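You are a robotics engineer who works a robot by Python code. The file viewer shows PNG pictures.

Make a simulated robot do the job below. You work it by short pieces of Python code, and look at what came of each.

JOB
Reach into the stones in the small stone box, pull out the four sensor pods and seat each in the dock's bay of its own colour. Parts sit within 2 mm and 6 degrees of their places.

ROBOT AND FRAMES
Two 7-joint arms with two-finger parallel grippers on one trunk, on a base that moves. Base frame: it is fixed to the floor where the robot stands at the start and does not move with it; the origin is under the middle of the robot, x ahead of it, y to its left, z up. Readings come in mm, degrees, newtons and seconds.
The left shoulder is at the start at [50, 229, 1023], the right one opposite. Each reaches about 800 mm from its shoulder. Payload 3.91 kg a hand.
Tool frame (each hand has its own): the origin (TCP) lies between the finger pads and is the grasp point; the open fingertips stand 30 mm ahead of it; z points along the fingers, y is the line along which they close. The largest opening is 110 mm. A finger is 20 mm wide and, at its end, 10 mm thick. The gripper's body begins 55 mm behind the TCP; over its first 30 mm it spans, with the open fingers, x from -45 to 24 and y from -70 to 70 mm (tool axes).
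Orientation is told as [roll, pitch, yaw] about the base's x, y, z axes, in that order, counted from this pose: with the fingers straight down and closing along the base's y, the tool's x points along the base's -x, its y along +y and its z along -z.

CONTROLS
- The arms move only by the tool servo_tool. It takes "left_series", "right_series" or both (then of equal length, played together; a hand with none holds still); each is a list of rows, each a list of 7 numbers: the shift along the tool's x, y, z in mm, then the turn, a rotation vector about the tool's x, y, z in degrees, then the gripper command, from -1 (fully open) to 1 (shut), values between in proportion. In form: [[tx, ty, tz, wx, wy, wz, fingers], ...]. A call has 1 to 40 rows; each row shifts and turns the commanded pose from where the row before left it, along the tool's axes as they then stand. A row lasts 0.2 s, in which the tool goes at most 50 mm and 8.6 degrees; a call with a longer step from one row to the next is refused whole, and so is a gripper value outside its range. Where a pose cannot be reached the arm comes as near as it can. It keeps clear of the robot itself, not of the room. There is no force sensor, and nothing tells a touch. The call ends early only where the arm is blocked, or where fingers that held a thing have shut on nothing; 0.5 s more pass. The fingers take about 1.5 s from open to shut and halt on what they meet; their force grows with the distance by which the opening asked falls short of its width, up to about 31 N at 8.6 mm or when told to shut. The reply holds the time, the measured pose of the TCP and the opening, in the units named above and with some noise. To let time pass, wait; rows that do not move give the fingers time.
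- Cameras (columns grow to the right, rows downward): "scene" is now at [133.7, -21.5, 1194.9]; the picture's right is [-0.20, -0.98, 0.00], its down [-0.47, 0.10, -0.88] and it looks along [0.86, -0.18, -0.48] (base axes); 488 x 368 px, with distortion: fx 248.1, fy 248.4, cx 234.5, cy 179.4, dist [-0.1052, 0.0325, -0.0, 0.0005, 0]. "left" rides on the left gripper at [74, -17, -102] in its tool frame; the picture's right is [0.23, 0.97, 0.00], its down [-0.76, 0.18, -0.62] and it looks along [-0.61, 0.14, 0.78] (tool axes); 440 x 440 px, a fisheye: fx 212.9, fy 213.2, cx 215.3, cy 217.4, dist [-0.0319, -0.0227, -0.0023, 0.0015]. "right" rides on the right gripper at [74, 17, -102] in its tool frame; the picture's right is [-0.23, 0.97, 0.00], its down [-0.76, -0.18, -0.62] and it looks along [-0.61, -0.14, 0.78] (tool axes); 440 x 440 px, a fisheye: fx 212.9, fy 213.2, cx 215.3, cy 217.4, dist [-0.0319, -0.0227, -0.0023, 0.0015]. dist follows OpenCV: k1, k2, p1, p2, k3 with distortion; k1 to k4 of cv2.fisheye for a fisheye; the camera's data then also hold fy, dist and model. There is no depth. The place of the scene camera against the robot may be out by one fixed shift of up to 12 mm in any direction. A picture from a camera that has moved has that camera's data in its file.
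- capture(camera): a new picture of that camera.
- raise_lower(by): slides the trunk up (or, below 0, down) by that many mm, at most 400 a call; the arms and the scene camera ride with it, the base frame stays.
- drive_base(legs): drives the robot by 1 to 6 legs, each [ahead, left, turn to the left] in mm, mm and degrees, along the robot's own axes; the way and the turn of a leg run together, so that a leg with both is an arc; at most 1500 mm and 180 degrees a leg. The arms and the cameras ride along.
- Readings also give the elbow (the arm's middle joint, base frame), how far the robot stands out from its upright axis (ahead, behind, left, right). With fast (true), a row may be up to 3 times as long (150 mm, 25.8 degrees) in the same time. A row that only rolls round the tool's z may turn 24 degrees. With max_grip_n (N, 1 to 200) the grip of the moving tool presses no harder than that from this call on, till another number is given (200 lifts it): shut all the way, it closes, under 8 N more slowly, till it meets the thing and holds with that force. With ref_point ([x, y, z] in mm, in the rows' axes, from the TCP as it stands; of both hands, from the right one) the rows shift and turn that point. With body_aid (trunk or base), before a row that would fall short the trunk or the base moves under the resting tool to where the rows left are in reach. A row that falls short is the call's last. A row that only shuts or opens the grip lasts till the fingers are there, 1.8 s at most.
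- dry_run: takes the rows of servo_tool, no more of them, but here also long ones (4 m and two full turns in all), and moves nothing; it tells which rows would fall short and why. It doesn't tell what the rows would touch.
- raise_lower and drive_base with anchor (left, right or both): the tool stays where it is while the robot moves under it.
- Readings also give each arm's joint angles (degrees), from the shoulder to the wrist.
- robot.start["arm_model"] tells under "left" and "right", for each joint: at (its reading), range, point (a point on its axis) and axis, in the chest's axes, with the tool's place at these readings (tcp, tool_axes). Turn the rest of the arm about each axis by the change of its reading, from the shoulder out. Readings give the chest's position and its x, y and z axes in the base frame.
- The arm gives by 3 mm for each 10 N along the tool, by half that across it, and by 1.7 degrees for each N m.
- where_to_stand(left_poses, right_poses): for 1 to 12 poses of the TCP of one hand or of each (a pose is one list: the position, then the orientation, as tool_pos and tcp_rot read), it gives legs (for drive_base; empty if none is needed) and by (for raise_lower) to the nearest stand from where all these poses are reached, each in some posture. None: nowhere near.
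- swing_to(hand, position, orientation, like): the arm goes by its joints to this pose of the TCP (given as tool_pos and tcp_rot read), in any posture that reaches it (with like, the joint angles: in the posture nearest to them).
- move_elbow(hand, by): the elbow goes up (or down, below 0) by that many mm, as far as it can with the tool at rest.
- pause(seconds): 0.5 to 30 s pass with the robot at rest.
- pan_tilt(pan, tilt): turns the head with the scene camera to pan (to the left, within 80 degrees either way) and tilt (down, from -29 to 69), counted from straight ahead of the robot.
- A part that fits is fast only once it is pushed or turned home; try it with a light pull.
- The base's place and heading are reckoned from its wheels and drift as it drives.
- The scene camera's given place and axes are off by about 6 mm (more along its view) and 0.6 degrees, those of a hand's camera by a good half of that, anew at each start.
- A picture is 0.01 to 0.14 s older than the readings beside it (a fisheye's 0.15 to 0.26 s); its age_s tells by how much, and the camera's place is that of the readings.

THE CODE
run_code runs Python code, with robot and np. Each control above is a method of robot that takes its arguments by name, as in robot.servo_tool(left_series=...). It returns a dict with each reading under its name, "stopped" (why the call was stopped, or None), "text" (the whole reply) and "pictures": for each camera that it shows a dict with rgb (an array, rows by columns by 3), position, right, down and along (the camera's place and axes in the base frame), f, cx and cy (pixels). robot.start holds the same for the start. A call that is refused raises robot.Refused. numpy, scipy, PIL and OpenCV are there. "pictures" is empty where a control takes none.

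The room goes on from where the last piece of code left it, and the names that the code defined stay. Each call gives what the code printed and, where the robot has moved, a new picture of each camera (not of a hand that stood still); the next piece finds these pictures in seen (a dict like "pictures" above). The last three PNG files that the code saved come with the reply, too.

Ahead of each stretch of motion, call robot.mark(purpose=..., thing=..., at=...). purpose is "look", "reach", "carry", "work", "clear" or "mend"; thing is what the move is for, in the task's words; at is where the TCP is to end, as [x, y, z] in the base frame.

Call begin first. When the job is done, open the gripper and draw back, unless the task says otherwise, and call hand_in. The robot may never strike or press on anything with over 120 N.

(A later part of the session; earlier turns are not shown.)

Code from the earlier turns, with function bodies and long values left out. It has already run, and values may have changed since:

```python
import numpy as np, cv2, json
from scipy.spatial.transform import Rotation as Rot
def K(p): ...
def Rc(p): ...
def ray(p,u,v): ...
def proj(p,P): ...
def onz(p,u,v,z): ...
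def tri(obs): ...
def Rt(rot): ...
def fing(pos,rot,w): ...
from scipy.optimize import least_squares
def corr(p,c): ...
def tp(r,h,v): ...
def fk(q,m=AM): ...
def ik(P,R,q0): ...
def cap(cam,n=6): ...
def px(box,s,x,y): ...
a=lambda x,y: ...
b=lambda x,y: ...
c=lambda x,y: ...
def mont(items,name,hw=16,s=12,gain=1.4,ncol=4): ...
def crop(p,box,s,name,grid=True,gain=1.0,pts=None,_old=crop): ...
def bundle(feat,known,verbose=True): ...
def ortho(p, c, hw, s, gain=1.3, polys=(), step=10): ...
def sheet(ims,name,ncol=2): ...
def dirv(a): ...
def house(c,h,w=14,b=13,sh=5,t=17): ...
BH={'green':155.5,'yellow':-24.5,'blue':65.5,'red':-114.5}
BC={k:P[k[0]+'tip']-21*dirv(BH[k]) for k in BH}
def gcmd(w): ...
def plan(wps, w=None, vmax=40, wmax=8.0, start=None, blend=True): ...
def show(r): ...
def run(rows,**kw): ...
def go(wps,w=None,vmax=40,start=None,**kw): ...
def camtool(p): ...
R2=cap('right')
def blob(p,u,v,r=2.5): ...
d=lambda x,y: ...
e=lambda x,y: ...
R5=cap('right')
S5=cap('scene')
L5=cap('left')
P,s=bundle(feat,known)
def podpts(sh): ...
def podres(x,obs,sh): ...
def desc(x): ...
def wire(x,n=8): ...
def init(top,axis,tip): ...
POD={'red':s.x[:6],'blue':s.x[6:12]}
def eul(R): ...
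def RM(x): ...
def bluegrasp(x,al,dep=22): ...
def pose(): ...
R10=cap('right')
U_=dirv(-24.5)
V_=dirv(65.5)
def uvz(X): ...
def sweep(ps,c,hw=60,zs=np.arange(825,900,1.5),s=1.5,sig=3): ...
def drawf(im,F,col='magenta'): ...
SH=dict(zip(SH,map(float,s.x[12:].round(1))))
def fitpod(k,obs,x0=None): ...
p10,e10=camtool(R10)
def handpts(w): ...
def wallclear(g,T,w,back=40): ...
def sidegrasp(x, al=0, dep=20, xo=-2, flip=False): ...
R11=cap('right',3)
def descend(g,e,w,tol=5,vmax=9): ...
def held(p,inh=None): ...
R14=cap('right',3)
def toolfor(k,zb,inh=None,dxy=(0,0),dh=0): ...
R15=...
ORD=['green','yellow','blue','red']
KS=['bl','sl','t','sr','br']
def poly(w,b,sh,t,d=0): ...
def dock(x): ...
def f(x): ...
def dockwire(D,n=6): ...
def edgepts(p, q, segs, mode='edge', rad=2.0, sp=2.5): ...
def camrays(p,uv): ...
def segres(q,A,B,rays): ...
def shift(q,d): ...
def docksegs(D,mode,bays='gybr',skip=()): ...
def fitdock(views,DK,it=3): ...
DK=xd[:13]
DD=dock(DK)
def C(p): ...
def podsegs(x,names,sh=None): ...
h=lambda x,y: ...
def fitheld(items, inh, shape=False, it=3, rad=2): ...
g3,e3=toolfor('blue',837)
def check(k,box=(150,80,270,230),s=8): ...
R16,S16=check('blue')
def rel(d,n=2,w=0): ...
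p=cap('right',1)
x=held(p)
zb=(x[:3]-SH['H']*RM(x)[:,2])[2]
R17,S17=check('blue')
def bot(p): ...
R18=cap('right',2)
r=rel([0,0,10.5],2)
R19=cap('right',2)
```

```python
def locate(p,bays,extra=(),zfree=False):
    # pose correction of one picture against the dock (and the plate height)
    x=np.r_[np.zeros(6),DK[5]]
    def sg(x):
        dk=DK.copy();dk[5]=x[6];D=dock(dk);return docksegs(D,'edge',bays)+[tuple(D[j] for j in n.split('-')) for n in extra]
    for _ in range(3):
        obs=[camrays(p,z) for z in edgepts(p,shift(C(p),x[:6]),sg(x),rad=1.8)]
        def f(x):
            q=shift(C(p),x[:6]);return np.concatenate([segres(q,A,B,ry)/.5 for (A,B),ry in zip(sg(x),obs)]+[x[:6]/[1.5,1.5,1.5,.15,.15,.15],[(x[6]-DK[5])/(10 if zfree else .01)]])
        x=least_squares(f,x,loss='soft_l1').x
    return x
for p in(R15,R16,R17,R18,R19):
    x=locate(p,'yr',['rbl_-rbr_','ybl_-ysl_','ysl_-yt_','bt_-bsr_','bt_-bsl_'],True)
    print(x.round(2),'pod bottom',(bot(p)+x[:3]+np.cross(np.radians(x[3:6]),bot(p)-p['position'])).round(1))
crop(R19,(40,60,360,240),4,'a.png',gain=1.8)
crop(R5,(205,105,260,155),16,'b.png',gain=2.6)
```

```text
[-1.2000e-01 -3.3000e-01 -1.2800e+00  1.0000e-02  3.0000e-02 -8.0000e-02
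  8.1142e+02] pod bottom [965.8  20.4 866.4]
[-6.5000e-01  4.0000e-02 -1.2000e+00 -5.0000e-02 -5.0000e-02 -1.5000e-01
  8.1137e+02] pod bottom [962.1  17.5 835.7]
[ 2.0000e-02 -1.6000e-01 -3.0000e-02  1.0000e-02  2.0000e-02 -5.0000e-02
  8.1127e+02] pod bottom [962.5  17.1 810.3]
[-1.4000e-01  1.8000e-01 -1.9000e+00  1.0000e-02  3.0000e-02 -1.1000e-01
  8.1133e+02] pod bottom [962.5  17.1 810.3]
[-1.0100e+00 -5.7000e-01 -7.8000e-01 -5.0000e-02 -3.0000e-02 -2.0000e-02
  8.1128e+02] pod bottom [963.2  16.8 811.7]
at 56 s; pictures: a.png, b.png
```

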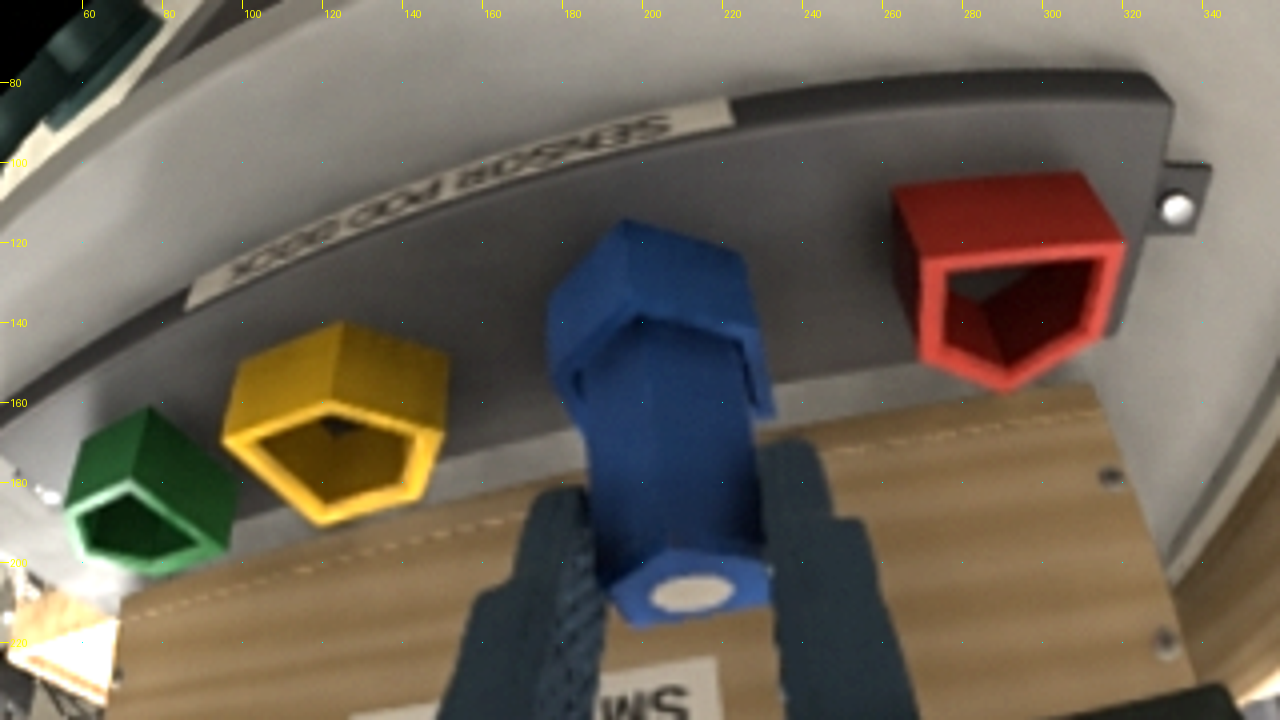

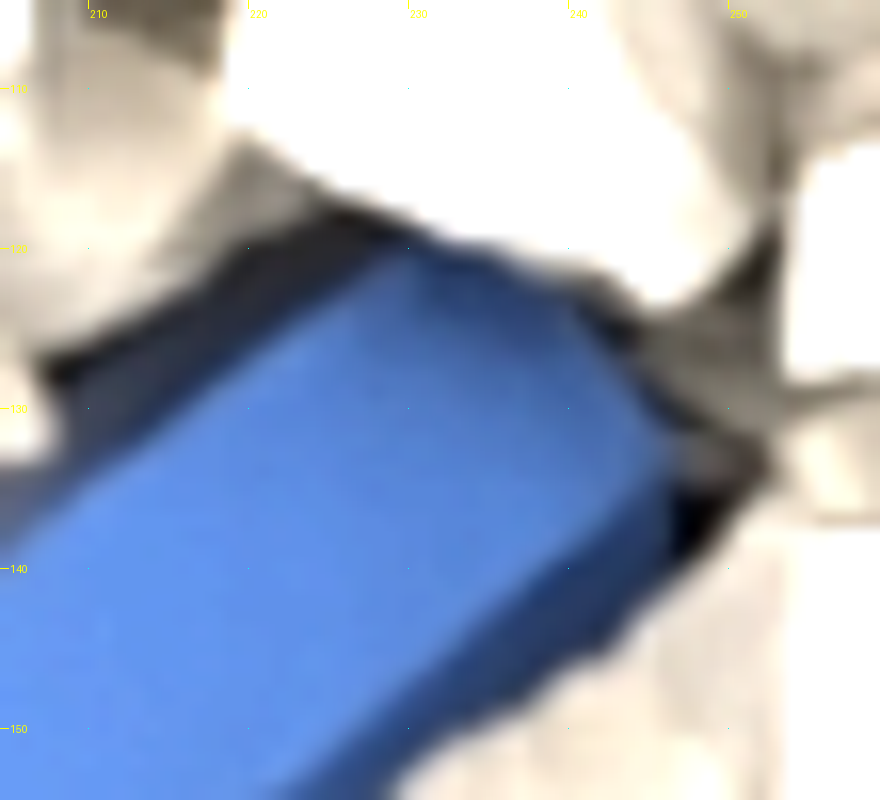

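```python
S20=cap('scene');L20=cap('left')
G0=np.array([962.3,-172.2,876]);Y0=np.array([882,-292.6,879])
mont([(R15,G0),(S20,G0),(L20,G0),(S5,G0),(R14,Y0),(S20,Y0),(S5,Y0),(L5,Y0),(R14,POD['red'][:3]),(S20,POD['red'][:3]),(R2,G0),(R2,Y0)],'a.png',hw=18,s=11,gain=1.6)
```

```text
at 58 s; pictures: a.png
```

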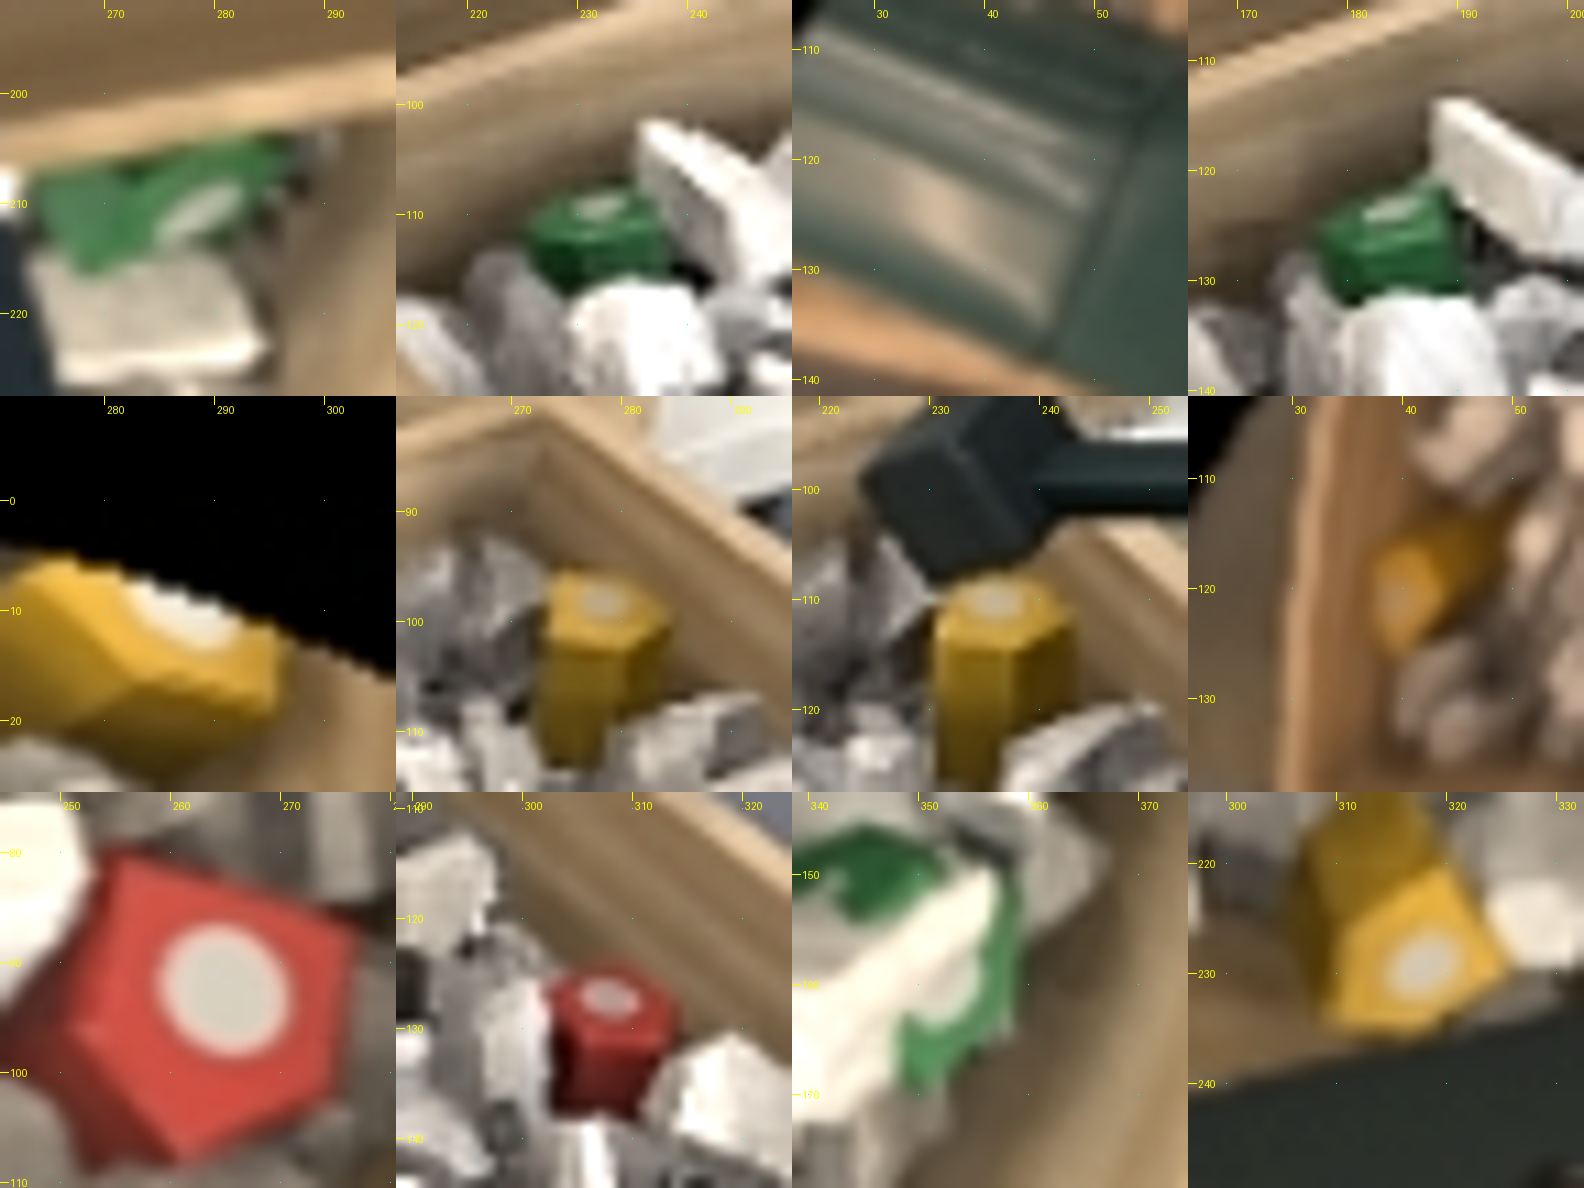

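```python
SH['b']=13.6;SH['w']=14.8;SH['ch']=2.5
x=fitpod('red',[(R14,'br',253.5,79.5),(R14,'bl',277.5,87.5),(R14,'sl',275,102.5),(R14,'t',261,108.5),(R14,'sr',250.7,95.5),(R14,'d',264.7,92.5,2),(R14,'t-t_',253,109,.3),(R14,'br-br_',247,92.5,.2),(S20,'d',308,127.3,2),(S20,'br-br_',302.3,136),(S20,'sr',305,131)])
g,T=sidegrasp(x,0,20,flip=True);eb=eul(T);print(g,eb,wallclear(g,T,40))
q,e=pose()
robot.mark(purpose='work',thing='blue sensor pod',at=(q-[0,0,2]).round().tolist())
r=rel([0,0,-4.5],1)
robot.mark(purpose='clear',thing='blue sensor pod',at=(q+[0,0,60]).round().tolist())
r=run([[0,0,0,0,0,0,gcmd(42)]])
R20=cap('right',1)
robot.mark(purpose='reach',thing='red sensor pod',at=g.round().tolist())
r=go([(q+[2,4,35],e,20),(q+[0,0,80],e+[0,8,-3]),([880,-175,985],[0,0,-150])],w=42,start=(q-[0,0,4],e))
R21=cap('right',3);S21=cap('scene',3)
crop(R21,(60,0,420,240),4,'a.png',gain=1.4)
sheet([crop(R20,(150,100,270,230),5,'/tmp/t.png',gain=2),crop(S21,(160,125,220,190),10,'/tmp/t.png',gain=2)],'b.png')
```

```text
[-0.1  0.4  0.4  0.3  0.4  0.4  0.3 -0.3 -0.5 -0.3  0.   0.2  1.5 -0.2
 -0.7 -0.2 -1.7 -0.3  0.3]
top [ 759.9 -210.8  881.7] axis [ 0.297 -0.021  0.955] tilt 17.3 tip [-0.809  0.526  0.263] head 147.0 side [-0.508 -0.85   0.139] bottom [ 740.1 -209.4  817.9]
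[ 764.52729196 -212.07905684  890.67255924] [   8.29375895  -15.27600689 -213.03246867] 0.7
t 58.4 stop None pos [971.5, 32.9, 889.1] rot [0.0, -30.4, -114.3] w 29.1 q [98.9, 31.3, -119.6, 91.2, -94.5, 93.0, -22.5] elb [790.9, -45.9, 1177.1] chest [578.7, 403.7, 1145.7]
t 59.3 stop None pos [969.0, 31.5, 886.0] rot [-0.1, -29.8, -114.0] w 42.3 q [98.6, 31.6, -119.7, 91.3, -94.6, 92.5, -22.7] elb [788.3, -46.0, 1175.1] chest [578.9, 403.5, 1145.5]
t 61.9 stop None pos [879.9, -176.2, 985.9] rot [0.0, 0.2, -149.9] w 42.3 q [114.0, 74.6, -113.8, 87.8, -83.6, 89.5, -33.6] elb [579.4, -141.8, 1175.1] chest [579.2, 403.5, 1144.9]
at 62 s; pictures: scene, right, a.png, b.png
```

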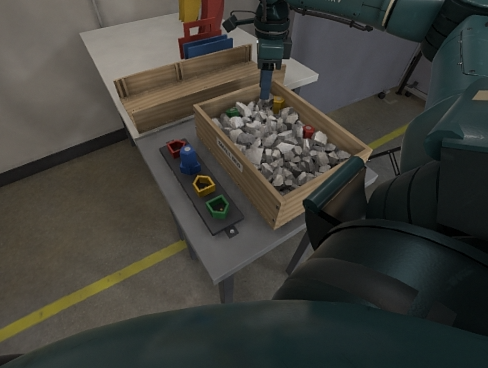

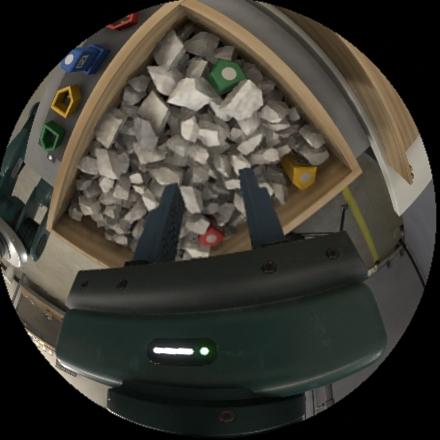

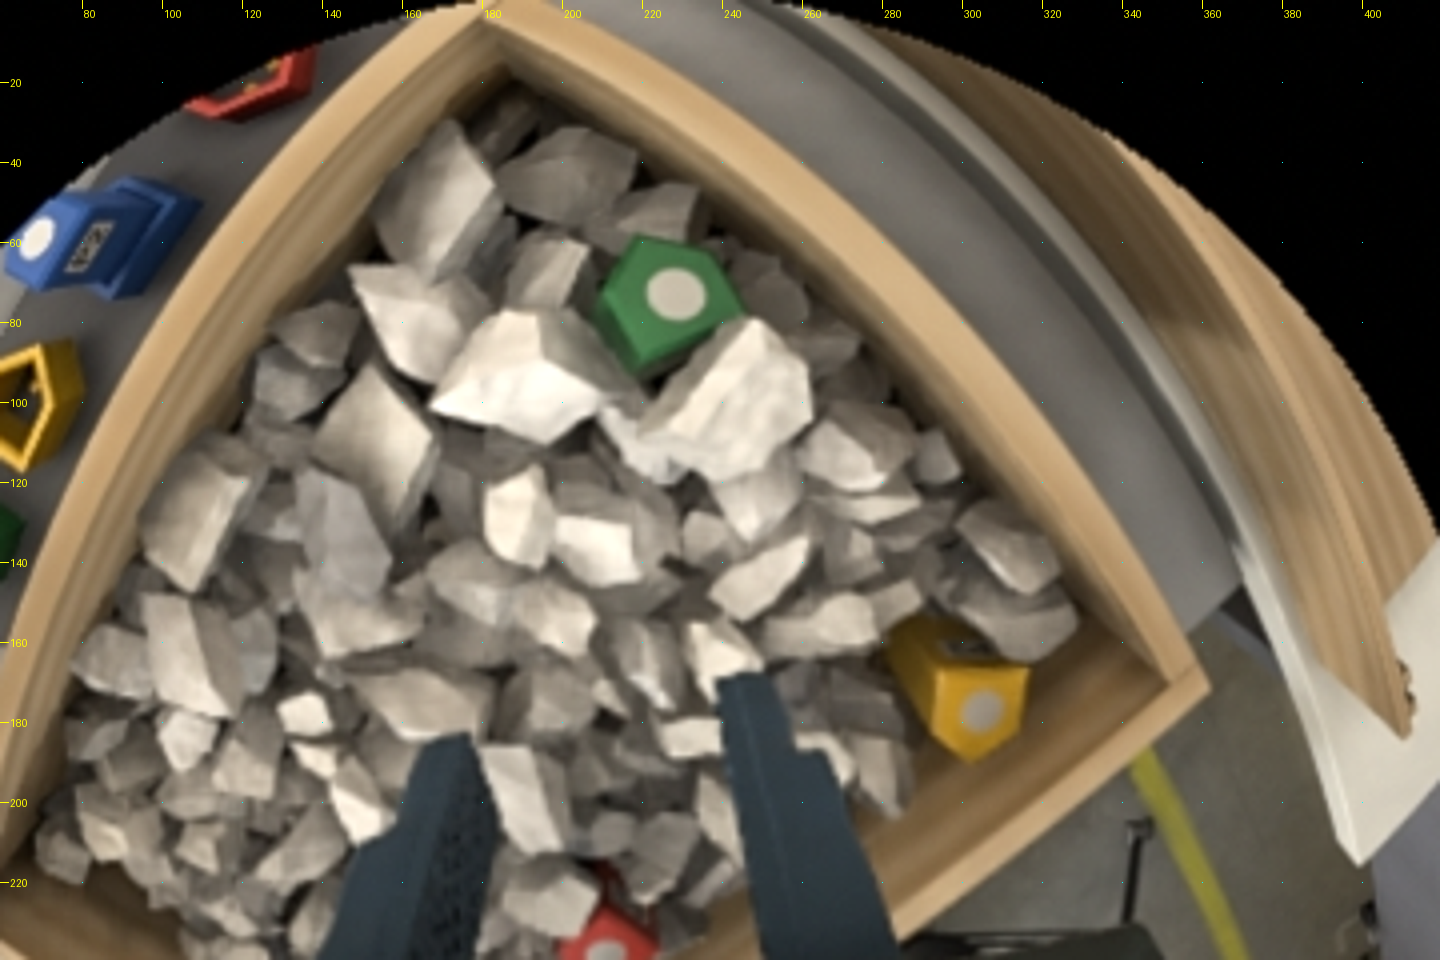

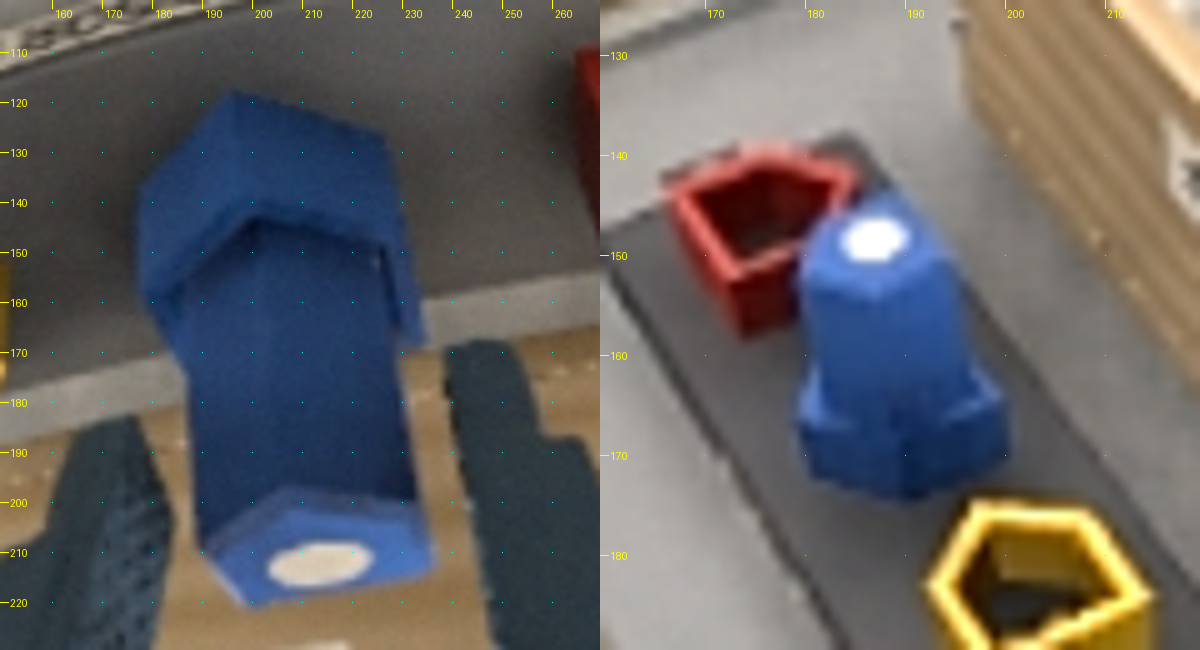

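```python
sheet([crop(R21,(195,45,265,115),9,'/tmp/t.png',gain=1.7),crop(R21,(265,135,335,205),9,'/tmp/t.png',gain=1.6),crop(R21,(175,195,245,265),9,'/tmp/t.png',gain=1.7),crop(R14,(225,60,295,130),9,'/tmp/t.png',gain=1.7)],'a.png')
print(tri([(C(R21),*px((60,0),4,1167,684)),(C(S21),272.5,81.3)]),P['biFR'],tri([(C(R21),*px((60,0),4,487,24)),(C(R15),*px((60,40),5,1266,793))]),P['biFL'])
```

```text
(array([ 921.7, -325.4,  902.3]), [array([0.1, 0.2]), array([-0.,  0.])]) [ 922.8915161  -328.08286921  901.12561324] (array([1021.4, -107. ,  901.6]), [array([ 0.7, -1.1]), array([-1.2, -0. ])]) [1024.28935177 -106.57199717  901.11457662]
at 62 s; pictures: a.png
```

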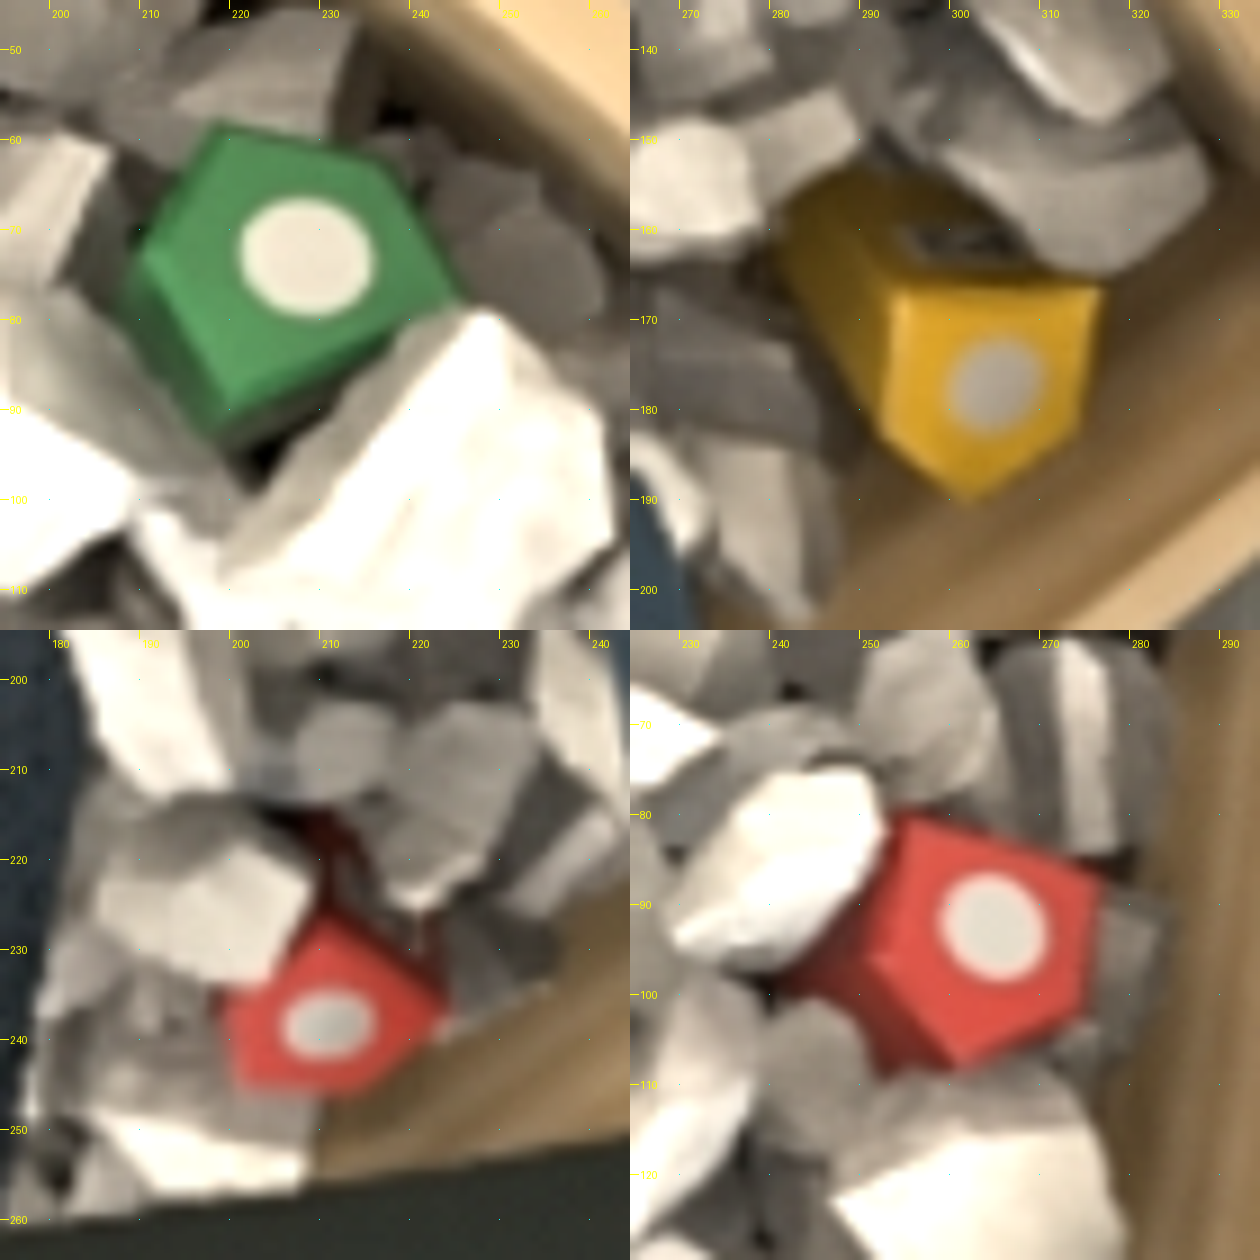

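```python
VL=-243.;UL=335.
fitpod('red',[(R14,'br',253.5,79.3),(R14,'bl',277.5,87.5),(R14,'sl',275,102.5),(R14,'t',260.5,108.7),(R14,'sr',250.3,96),(R14,'d',264.9,92.5,2),(R14,'sr-sr_',242,99,.5),(S21,'d',308,127.3,2),(S21,'br-br_',302.3,136),
(R21,'br',210.3,225),(R21,'bl',224.8,236.5),(R21,'sl',214.5,246),(R21,'t',201,245.7),(R21,'sr',198.3,235.5),(R21,'d',211,238.3,2),(R21,'br-br_',210.5,215),(R21,'bl-bl_',223.3,227)])
oy=[(R21,'bl',317.5,166),(R21,'br',293,166.3),(R21,'sr',291.7,182),(R21,'t',302,190.5),(R21,'sl',314.3,182.3),(R21,'d',305,177.3,2),(R21,'br-br_',283,156.5),(R21,'sr-sr_',282,165),(S20,'d',278.3,98.2,2),(S20,'br-br_',272,111),(S20,'sr-sr_',278.6,108),(S20,'t-t_',284,106),(S5,'d',236,110.3,2),(S5,'br-br_',230.4,124),(S5,'sr-sr_',237.3,120),(S5,'t-t_',243.3,118)]
fitpod('yellow',oy,init(Y0,[0,0,1],dirv(-150)))
og=[(R21,'t',218.5,57.5),(R21,'sl',209.3,73),(R21,'bl',219.3,92),(R21,'sr',236.5,62),(R21,'br',246.5,78.5),(R21,'d',228.5,73,2),(R21,'sl-sl_',207,78.5,.5),(S20,'d',232,109,2),(R15,'d',278.5,210.7),(S5,'d',184.3,123.5,2),(S5,'sl',177,125),(S5,'bl',181,127),(S5,'br',189,121.5,.3)]
fitpod('green',og[:-3],init(G0,[.3,-.2,1],dirv(50)))
ims=[]
for k in('red','yellow','green'):
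    for p,hw,s_ in((R21,30,7),(S21,15,14),(S5,15,14)):
        u,v=proj(C(p),POD[k][:3]).round().astype(int);ims.append(crop(p,(u-hw,v-hw,u+hw,v+hw),s_,'/tmp/t.png',gain=1.6,pts=proj(C(p),wire(POD[k],4))))
sheet(ims,'a.png',3)
g,T=sidegrasp(POD['red'],0,17,flip=True);eb=eul(T);print(g,eb,wallclear(g,T,40))
drawf(sweep([R14,R21],POD['red'][:2],hw=50),fing(g,eb,40)).save('b.png')
```

```text
[-0.1  0.2 -0.1 -0.5 -0.2  0.2  0.7 -0.2  0.1 -0.5 -0.5  0.5  1.  -0.6
  0.8 -2.8  0.3 -0.   0.8  1.1 -0.1  0.5 -0.1  0.   1.  -0.9  0.2  0.5
  1.  -0.1]
top [ 759.7 -211.7  879.2] axis [ 0.159 -0.029  0.987] tilt 9.3 tip [-0.857  0.493  0.152] head 150.1 side [-0.491 -0.87   0.054] bottom [ 749.1 -209.8  813.3]
[-1.2  0.1  0.5 -0.   0.6  0.8  0.7  0.7  0.2 -0.1 -0.2  0.6 -2.1  1.1
 -1.2  0.8 -0.2  0.6 -0.2 -1.   0.8 -0.1  0.3 -0.4]
top [ 882.7 -289.5  877.2] axis [0.048 0.046 0.998] tilt 3.8 tip [-0.92  -0.388  0.062] head -157.1 side [ 0.39  -0.921  0.023] bottom [ 879.5 -292.6  810.6]
[-0.8 -0.1  0.5  0.1  1.2 -0.6  0.7 -0.   0.9  1.3 -0.6  0.3 -0.9 -0.2
  0.4 -0.8  0.2 -1.6  0.1]
top [ 960.6 -167.4  879.1] axis [ 0.219 -0.126  0.967] tilt 14.7 tip [ 0.707  0.703 -0.069] head 44.8 side [-0.672  0.699  0.244] bottom [ 946.  -159.   814.6]
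[ 763.47107167 -213.03401708  891.677819  ] [   3.11740217   -8.75723233 -209.92465767] -2.1
at 62 s; pictures: a.png, b.png
```

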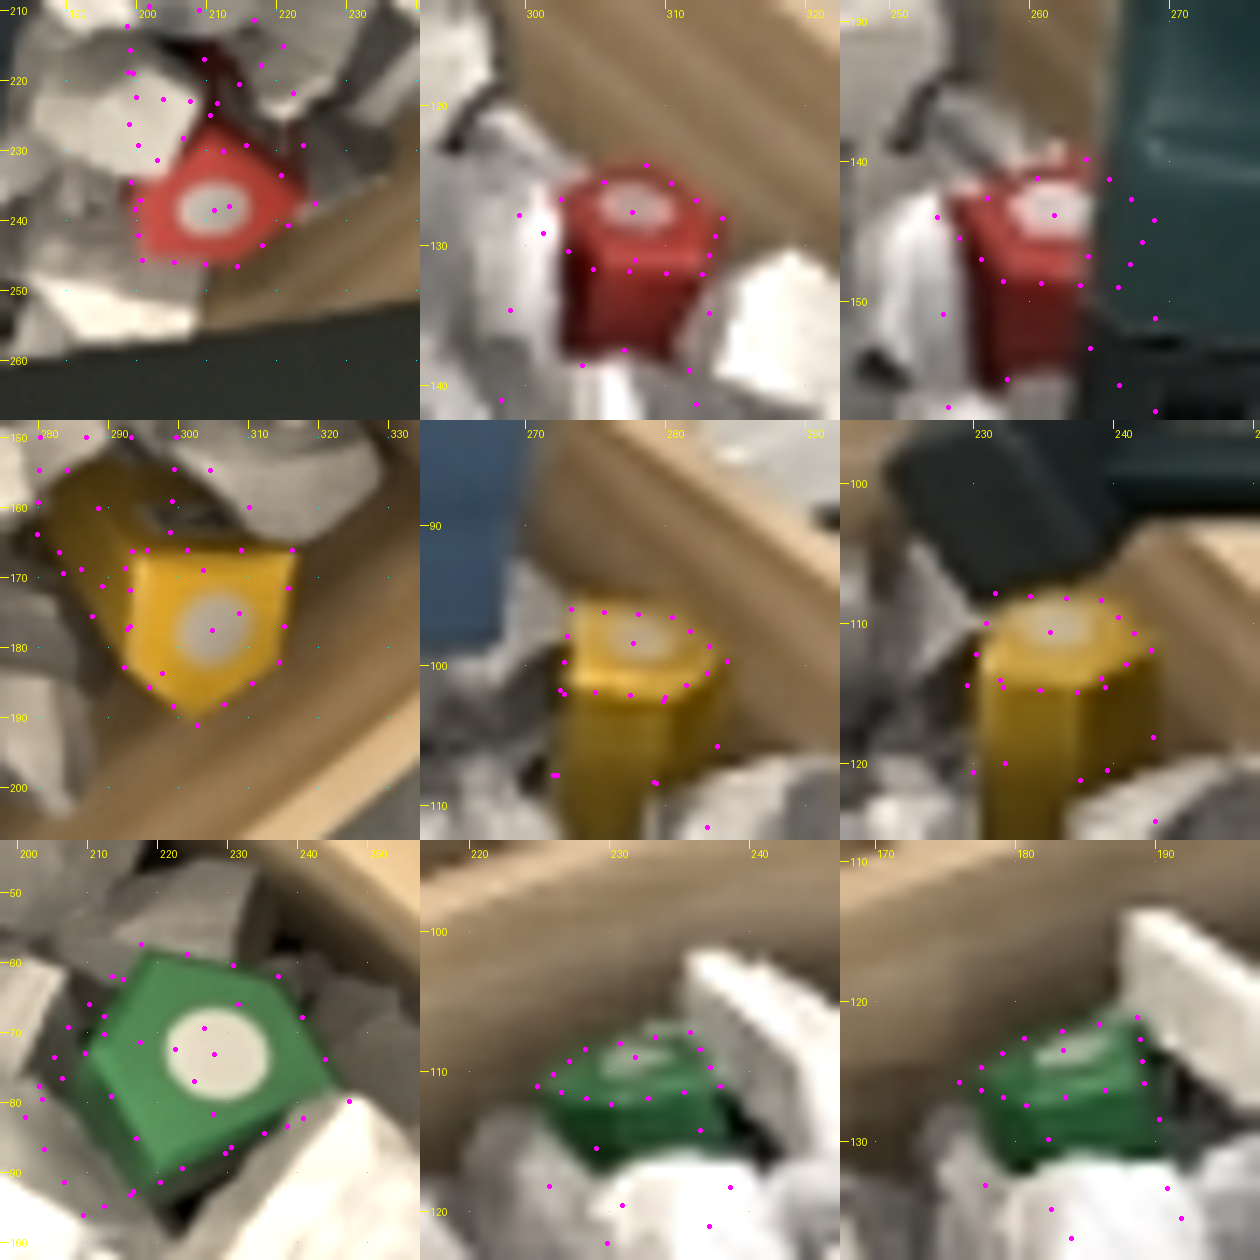

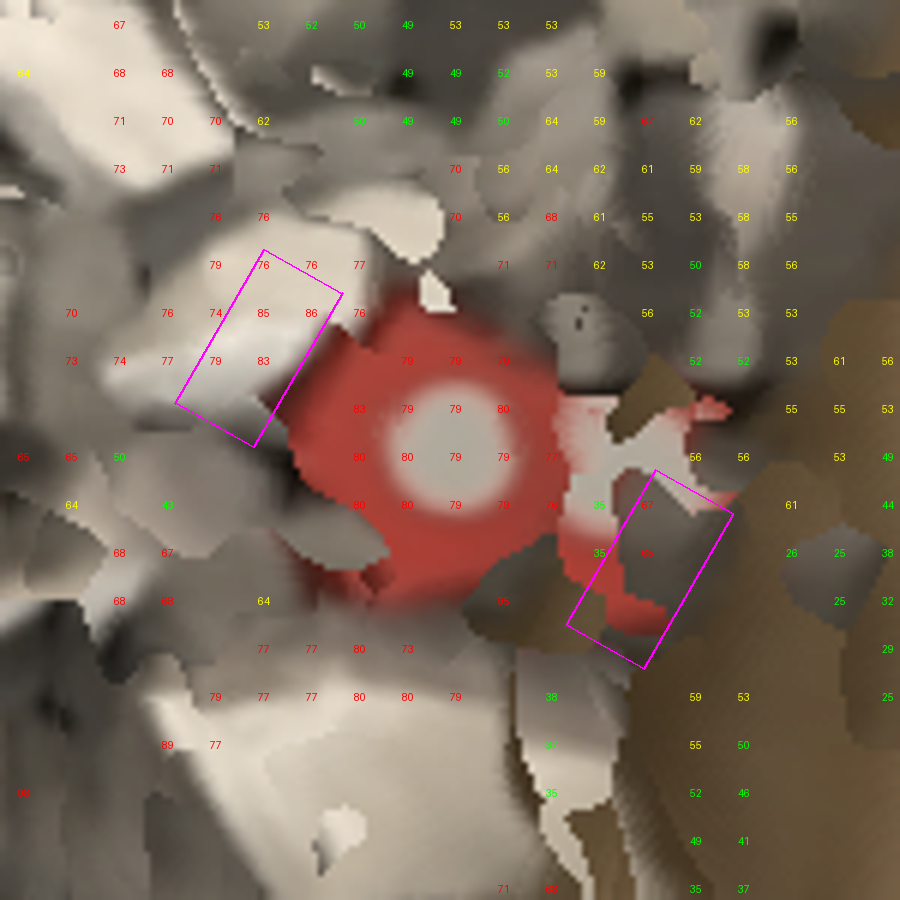

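```python
def grasp(x,face,psi,al=0,dep=18,xo=0):
    # face: 'side','rl','rr','base'; psi: wanted yaw (nearest of the two); al: lean toward the camera side
    V=poly(SH['w'],SH['b'],SH['sh'],SH['t']);i,j={'side':(0,1),'rl':(1,2),'rr':(2,3),'base':(4,0)}[face]
    tg=V[j]-V[i];tg/=np.linalg.norm(tg);n=np.array([-tg[1],tg[0]]);d=V@n
    c_=n*(d.max()+d.min())/2+tg*((V[i]+V[j])/2@tg);R=RM(x);a_=R[:,2];e_=R@np.r_[tg,0]
    if e_@dirv(psi+180)<0:e_=-e_
    cs,sn=np.cos(np.radians(al)),np.sin(np.radians(al));U=cs*a_+sn*e_;W=-sn*a_+cs*e_
    return x[:3]+R@np.r_[c_,-dep]+xo*e_+30*U,np.stack([W,np.cross(-U,W),-U],1)
for al in(-9,0,8):
    g,T=grasp(POD['red'],'rr',-160,al,17);print(al,g.round(1),eul(T).round(1),wallclear(g,T,43))
g,T=grasp(POD['red'],'rr',-160,0,17,xo=2);eb=eul(T);print(wallclear(g,T,43),fing(g,eb,43)[:,2].round())
drawf(sweep([R14,R11],POD['red'][:2],hw=50),fing(g,eb,43)).save('a.png')
for al in(0,8,15):
    g_,T_=grasp(POD['yellow'],'rr',-110,al,17,xo=3);print(al,g_.round(1),eul(T_).round(1),wallclear(g_,T_,43))
# finger shape from the hand picture
q=C(R10);Rr=Rt(e10)
for u,v in[(231,169),(246,170),(251,188),(258,188.5),(273,243)]:
    d=Rr.T@ray(q,u,v);o=Rr.T@(q['position']-p10);print((o+d*(10-o[0])/d[0]).round(1))
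```

```text
-9 [ 755.6 -216.9  892.5] [  -4.8    1.1 -159.2] -6.1
0 [ 760.  -215.2  892.2] [  -4.9   -7.9 -158.4] -2.2
8 [ 763.8 -213.7  891.3] [  -5.   -15.9 -157.7] -0.1
-0.8 [865. 866. 863. 864. 862. 861. 859. 858.]
0 [ 885.6 -289.4  890.1] [  -1.9   -3.3 -106.1] 1.1
8 [ 886.8 -285.4  889.6] [  -1.9  -11.3 -105.8] 2.2
15 [ 887.7 -282.   888.7] [  -2.   -18.3 -105.6] 2.5
[10.  17.3 32.6]
[10.  27.1 26.9]
[10.  27.   3.5]
[10.  30.7  1.6]
[ 10.   30.1 -40.8]
at 62 s; pictures: a.png
```

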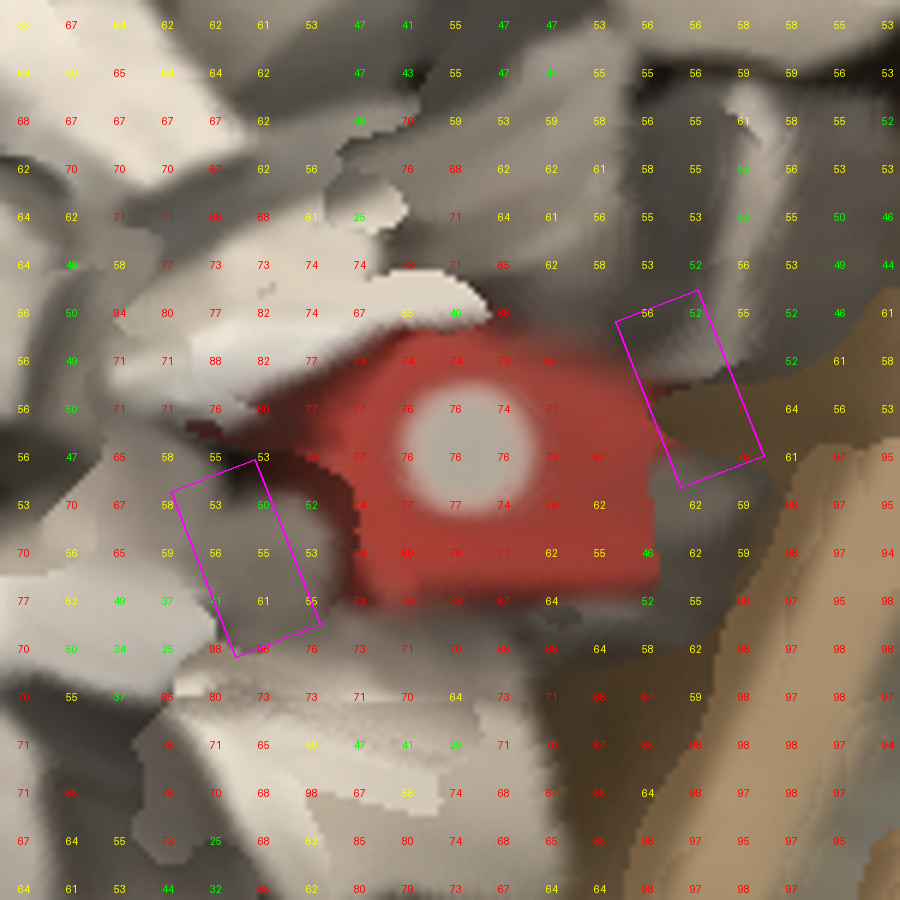

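```python
def handpts(w):
    o=[]
    for s_ in(-1,1):
        for z in np.arange(31,-56,-2.):
            hx,ty=(10,10) if z>4 else (10.3,14.5) if z>-42 else (14,22)
            o+=[[x,s_*y,z] for x in(-hx,hx) for y in(w/2,w/2+ty)]
        o+=[[x,s_*y,-55] for x in np.linspace(-45,24,8) for y in np.linspace(0,70,8)]
    return np.array(o)
g,T=grasp(POD['red'],'rr',-160,0,17,xo=3);eb=eul(T);print(wallclear(g,T,42))
robot.mark(purpose='reach',thing='red sensor pod',at=g.round().tolist())
r=go([(g-60*T[:,2]+[10,5,0],eb),(g-35*T[:,2]+[0,3,0],eb,20)],w=42,start=camtool(R21))
R22=cap('right',3);S22=cap('scene',2);print(camtool(R22),g-35*T[:,2])
def rimpts(): return np.array([P['biNL']+u*U_+VL*V_ for u in np.arange(0,UL,8)]+[P['biNL']+UL*U_+v*V_ for v in np.arange(VL,0,8)])
crop(R22,(130,90,330,260),7,'a.png',gain=1.6,pts=proj(C(R22),np.r_[wire(POD['red']),fing(g,eb,42),rimpts()]))
```

```text
3.5
t 64.3 stop None pos [769.9, -211.1, 927.7] rot [-5.0, -7.8, -158.4] w 42.3 q [109.9, 88.6, -115.4, 92.3, -89.9, 93.8, -32.9] elb [514.2, -137.6, 1143.5] chest [579.1, 403.4, 1145.1]
(array([ 769.4242696 , -211.43269145,  928.71591338]), array([  -5.00190299,   -7.98285594, -158.36845663])) [ 768.2890624  -215.15552367  926.30574105]
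at 65 s; pictures: scene, right, a.png
```

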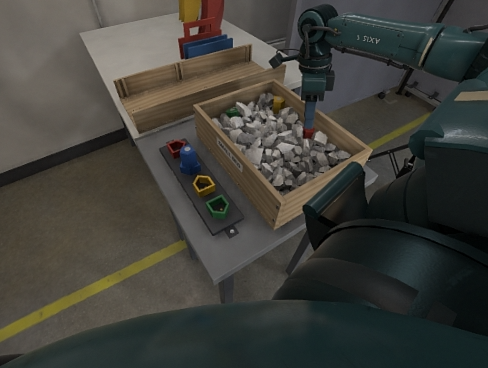

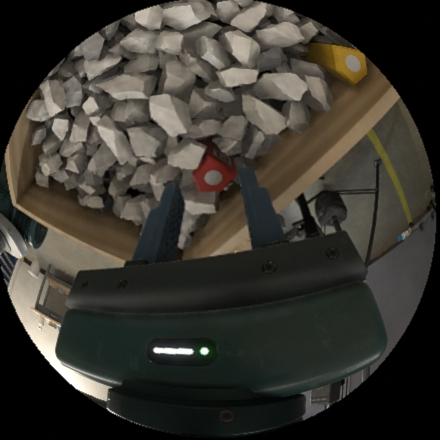

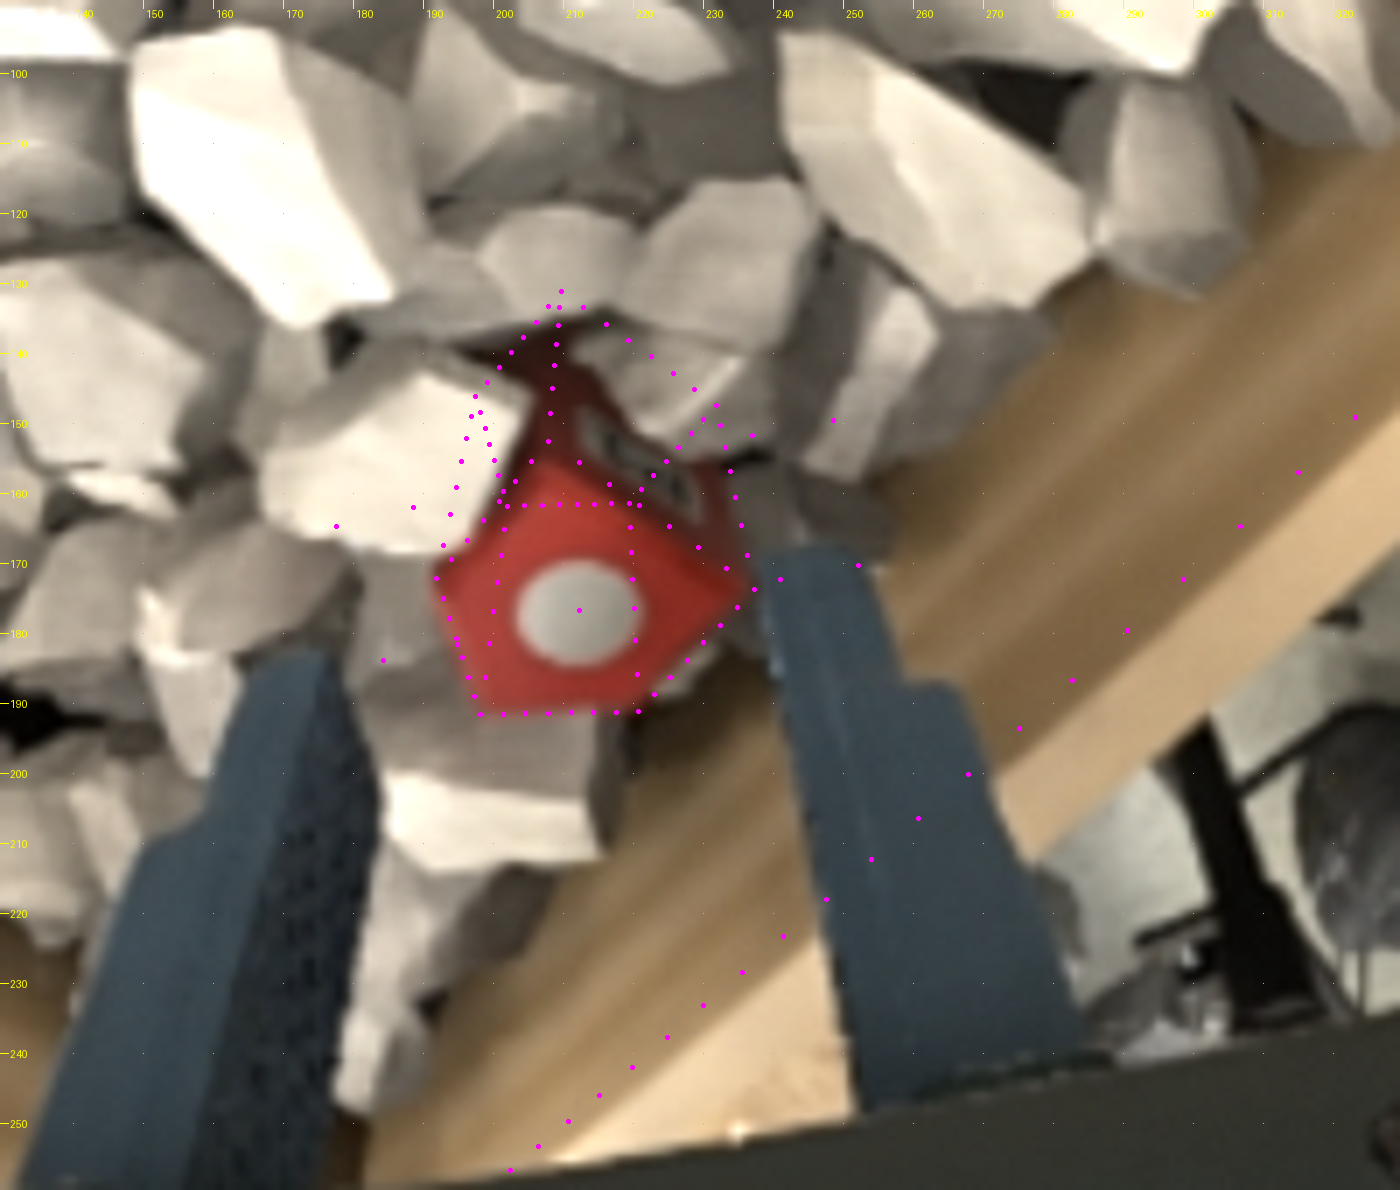

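```python
VL=-245.
g,T=grasp(POD['red'],'rr',-160,0,17,xo=2);eb=eul(T);print(wallclear(g,T,42))
def descend(g,e,w,start,tol=5,vmax=10):
    r=go([(g+[0,0,0]-20*Rt(e)[:,2],e,15),(g,e)],w=w,vmax=vmax,start=start);p=cap('right',1);q,ee=camtool(p);q=(q+r['right_tool_pos'])/2;err=Rt(e).T@(q-g);print('err tool',err.round(1),(ee-e).round(1))
    return p,(not r['stopped']) and np.linalg.norm(err)<tol
R23,ok=descend(g,eb,42,camtool(R22))
if ok: r=run([[0,0,0,0,0,0,1]])
R24=cap('right',2);print(camtool(R24))
sheet([crop(p,(140,110,300,260),5,'/tmp/t.png',gain=1.7,pts=proj(C(p),wire(POD['red'],3))) for p in(R23,R24)],'a.png')
```

```text
4.8
t 67.8 stop None pos [761.4, -213.6, 891.3] rot [-4.6, -7.7, -158.5] w 41.8 q [105.5, 89.1, -117.5, 92.1, -90.7, 87.0, -33.4] elb [511.0, -137.0, 1142.7] chest [579.1, 403.5, 1145.1]
err tool [-0.4 -1.1  1. ] [ 0.4  0.1 -0.3]
t 68.9 stop None pos [762.8, -213.4, 890.0] rot [-4.7, -7.9, -158.6] w 35.2 q [105.4, 89.0, -117.5, 92.0, -90.6, 87.0, -33.4] elb [508.3, -138.6, 1138.0] chest [579.0, 403.5, 1145.0]
(array([ 761.85922751, -214.35996356,  888.59095226]), array([  -4.65899613,   -7.86802051, -158.60676205]))
at 69 s; pictures: scene, right, a.png
```

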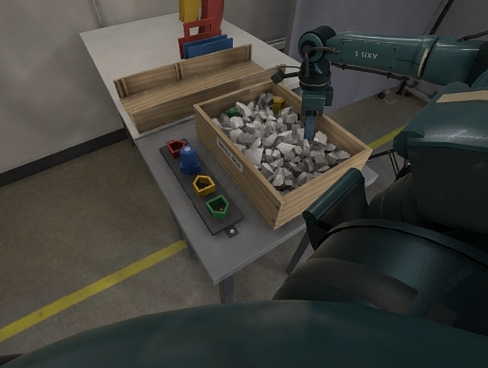

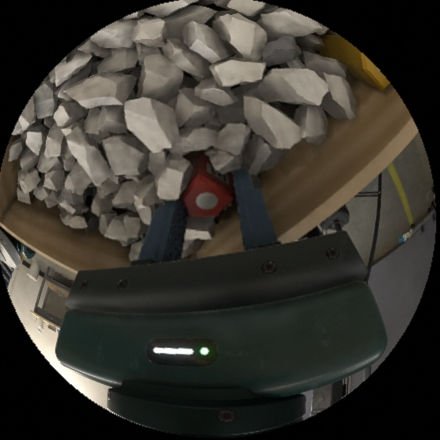

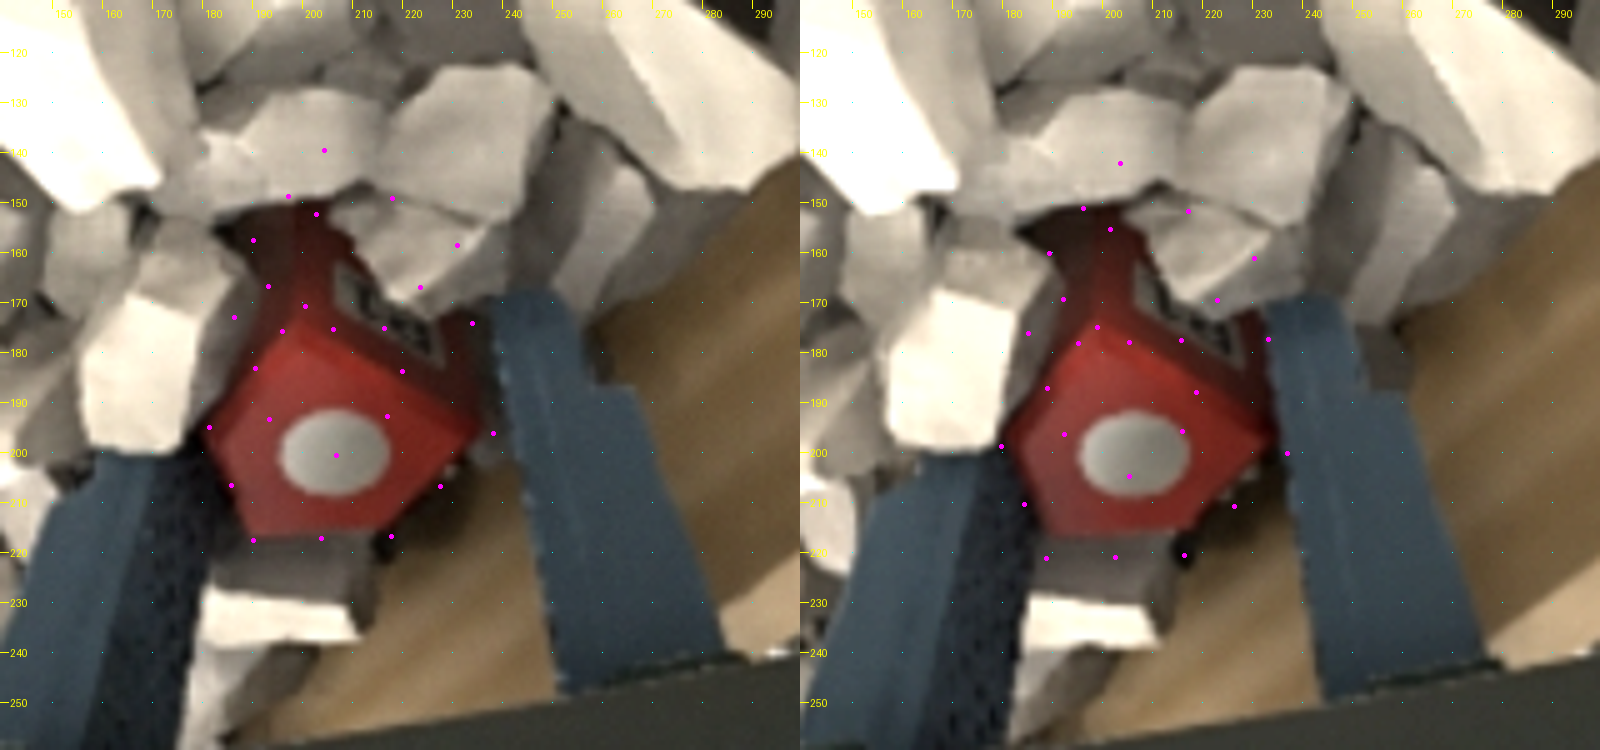

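```python
def setinh(x,p):
    q,e=camtool(p);i=np.r_[Rt(e).T@(x[:3]-q),Rot.from_matrix(Rt(e).T@RM(x)).as_rotvec()];return i
INH=setinh(POD['red'],R23);q,e=g,eb;ax=RM(POD['red'])[:,2]
g1,e1=toolfor('red',925);print(g1,e1)
robot.mark(purpose='carry',thing='red sensor pod',at=toolfor('red',810)[0].round().tolist())
r=go([(q+20*ax,e,8),(q+55*ax,e,14),(q+110*ax,e+[2,3,8],30),([885,-140,1005],[0,0,-112])],w=0,start=(q,e))
R25=cap('right',3);S25=cap('scene',3);print(camtool(R25))
crop(R25,(150,100,280,240),8,'a.png',gain=1.7,pts=proj(C(R25),wire(held(R25),3)))
u,v=proj(C(S25),held(R25)[:3]).astype(int)
crop(S25,(u-40,v-30,u+40,v+50),10,'b.png',gain=1.9,pts=proj(C(S25),wire(held(R25),3)))
```

```text
[1031.40419832  -11.13357926 1003.44831777] [  0.39009146   0.1131055  -64.03524853]
t 72.2 stop None pos [885.4, -138.1, 1003.5] rot [0.1, -0.2, -112.0] w 34.6 q [113.3, 73.8, -109.7, 94.1, -83.6, 92.3, -64.0] elb [586.1, -139.0, 1181.0] chest [579.1, 403.4, 1145.6]
(array([ 885.76308544, -138.92893437, 1003.00083623]), array([   0.15296667,   -0.19292363, -111.91423545]))
at 73 s; pictures: scene, right, a.png, b.png
```

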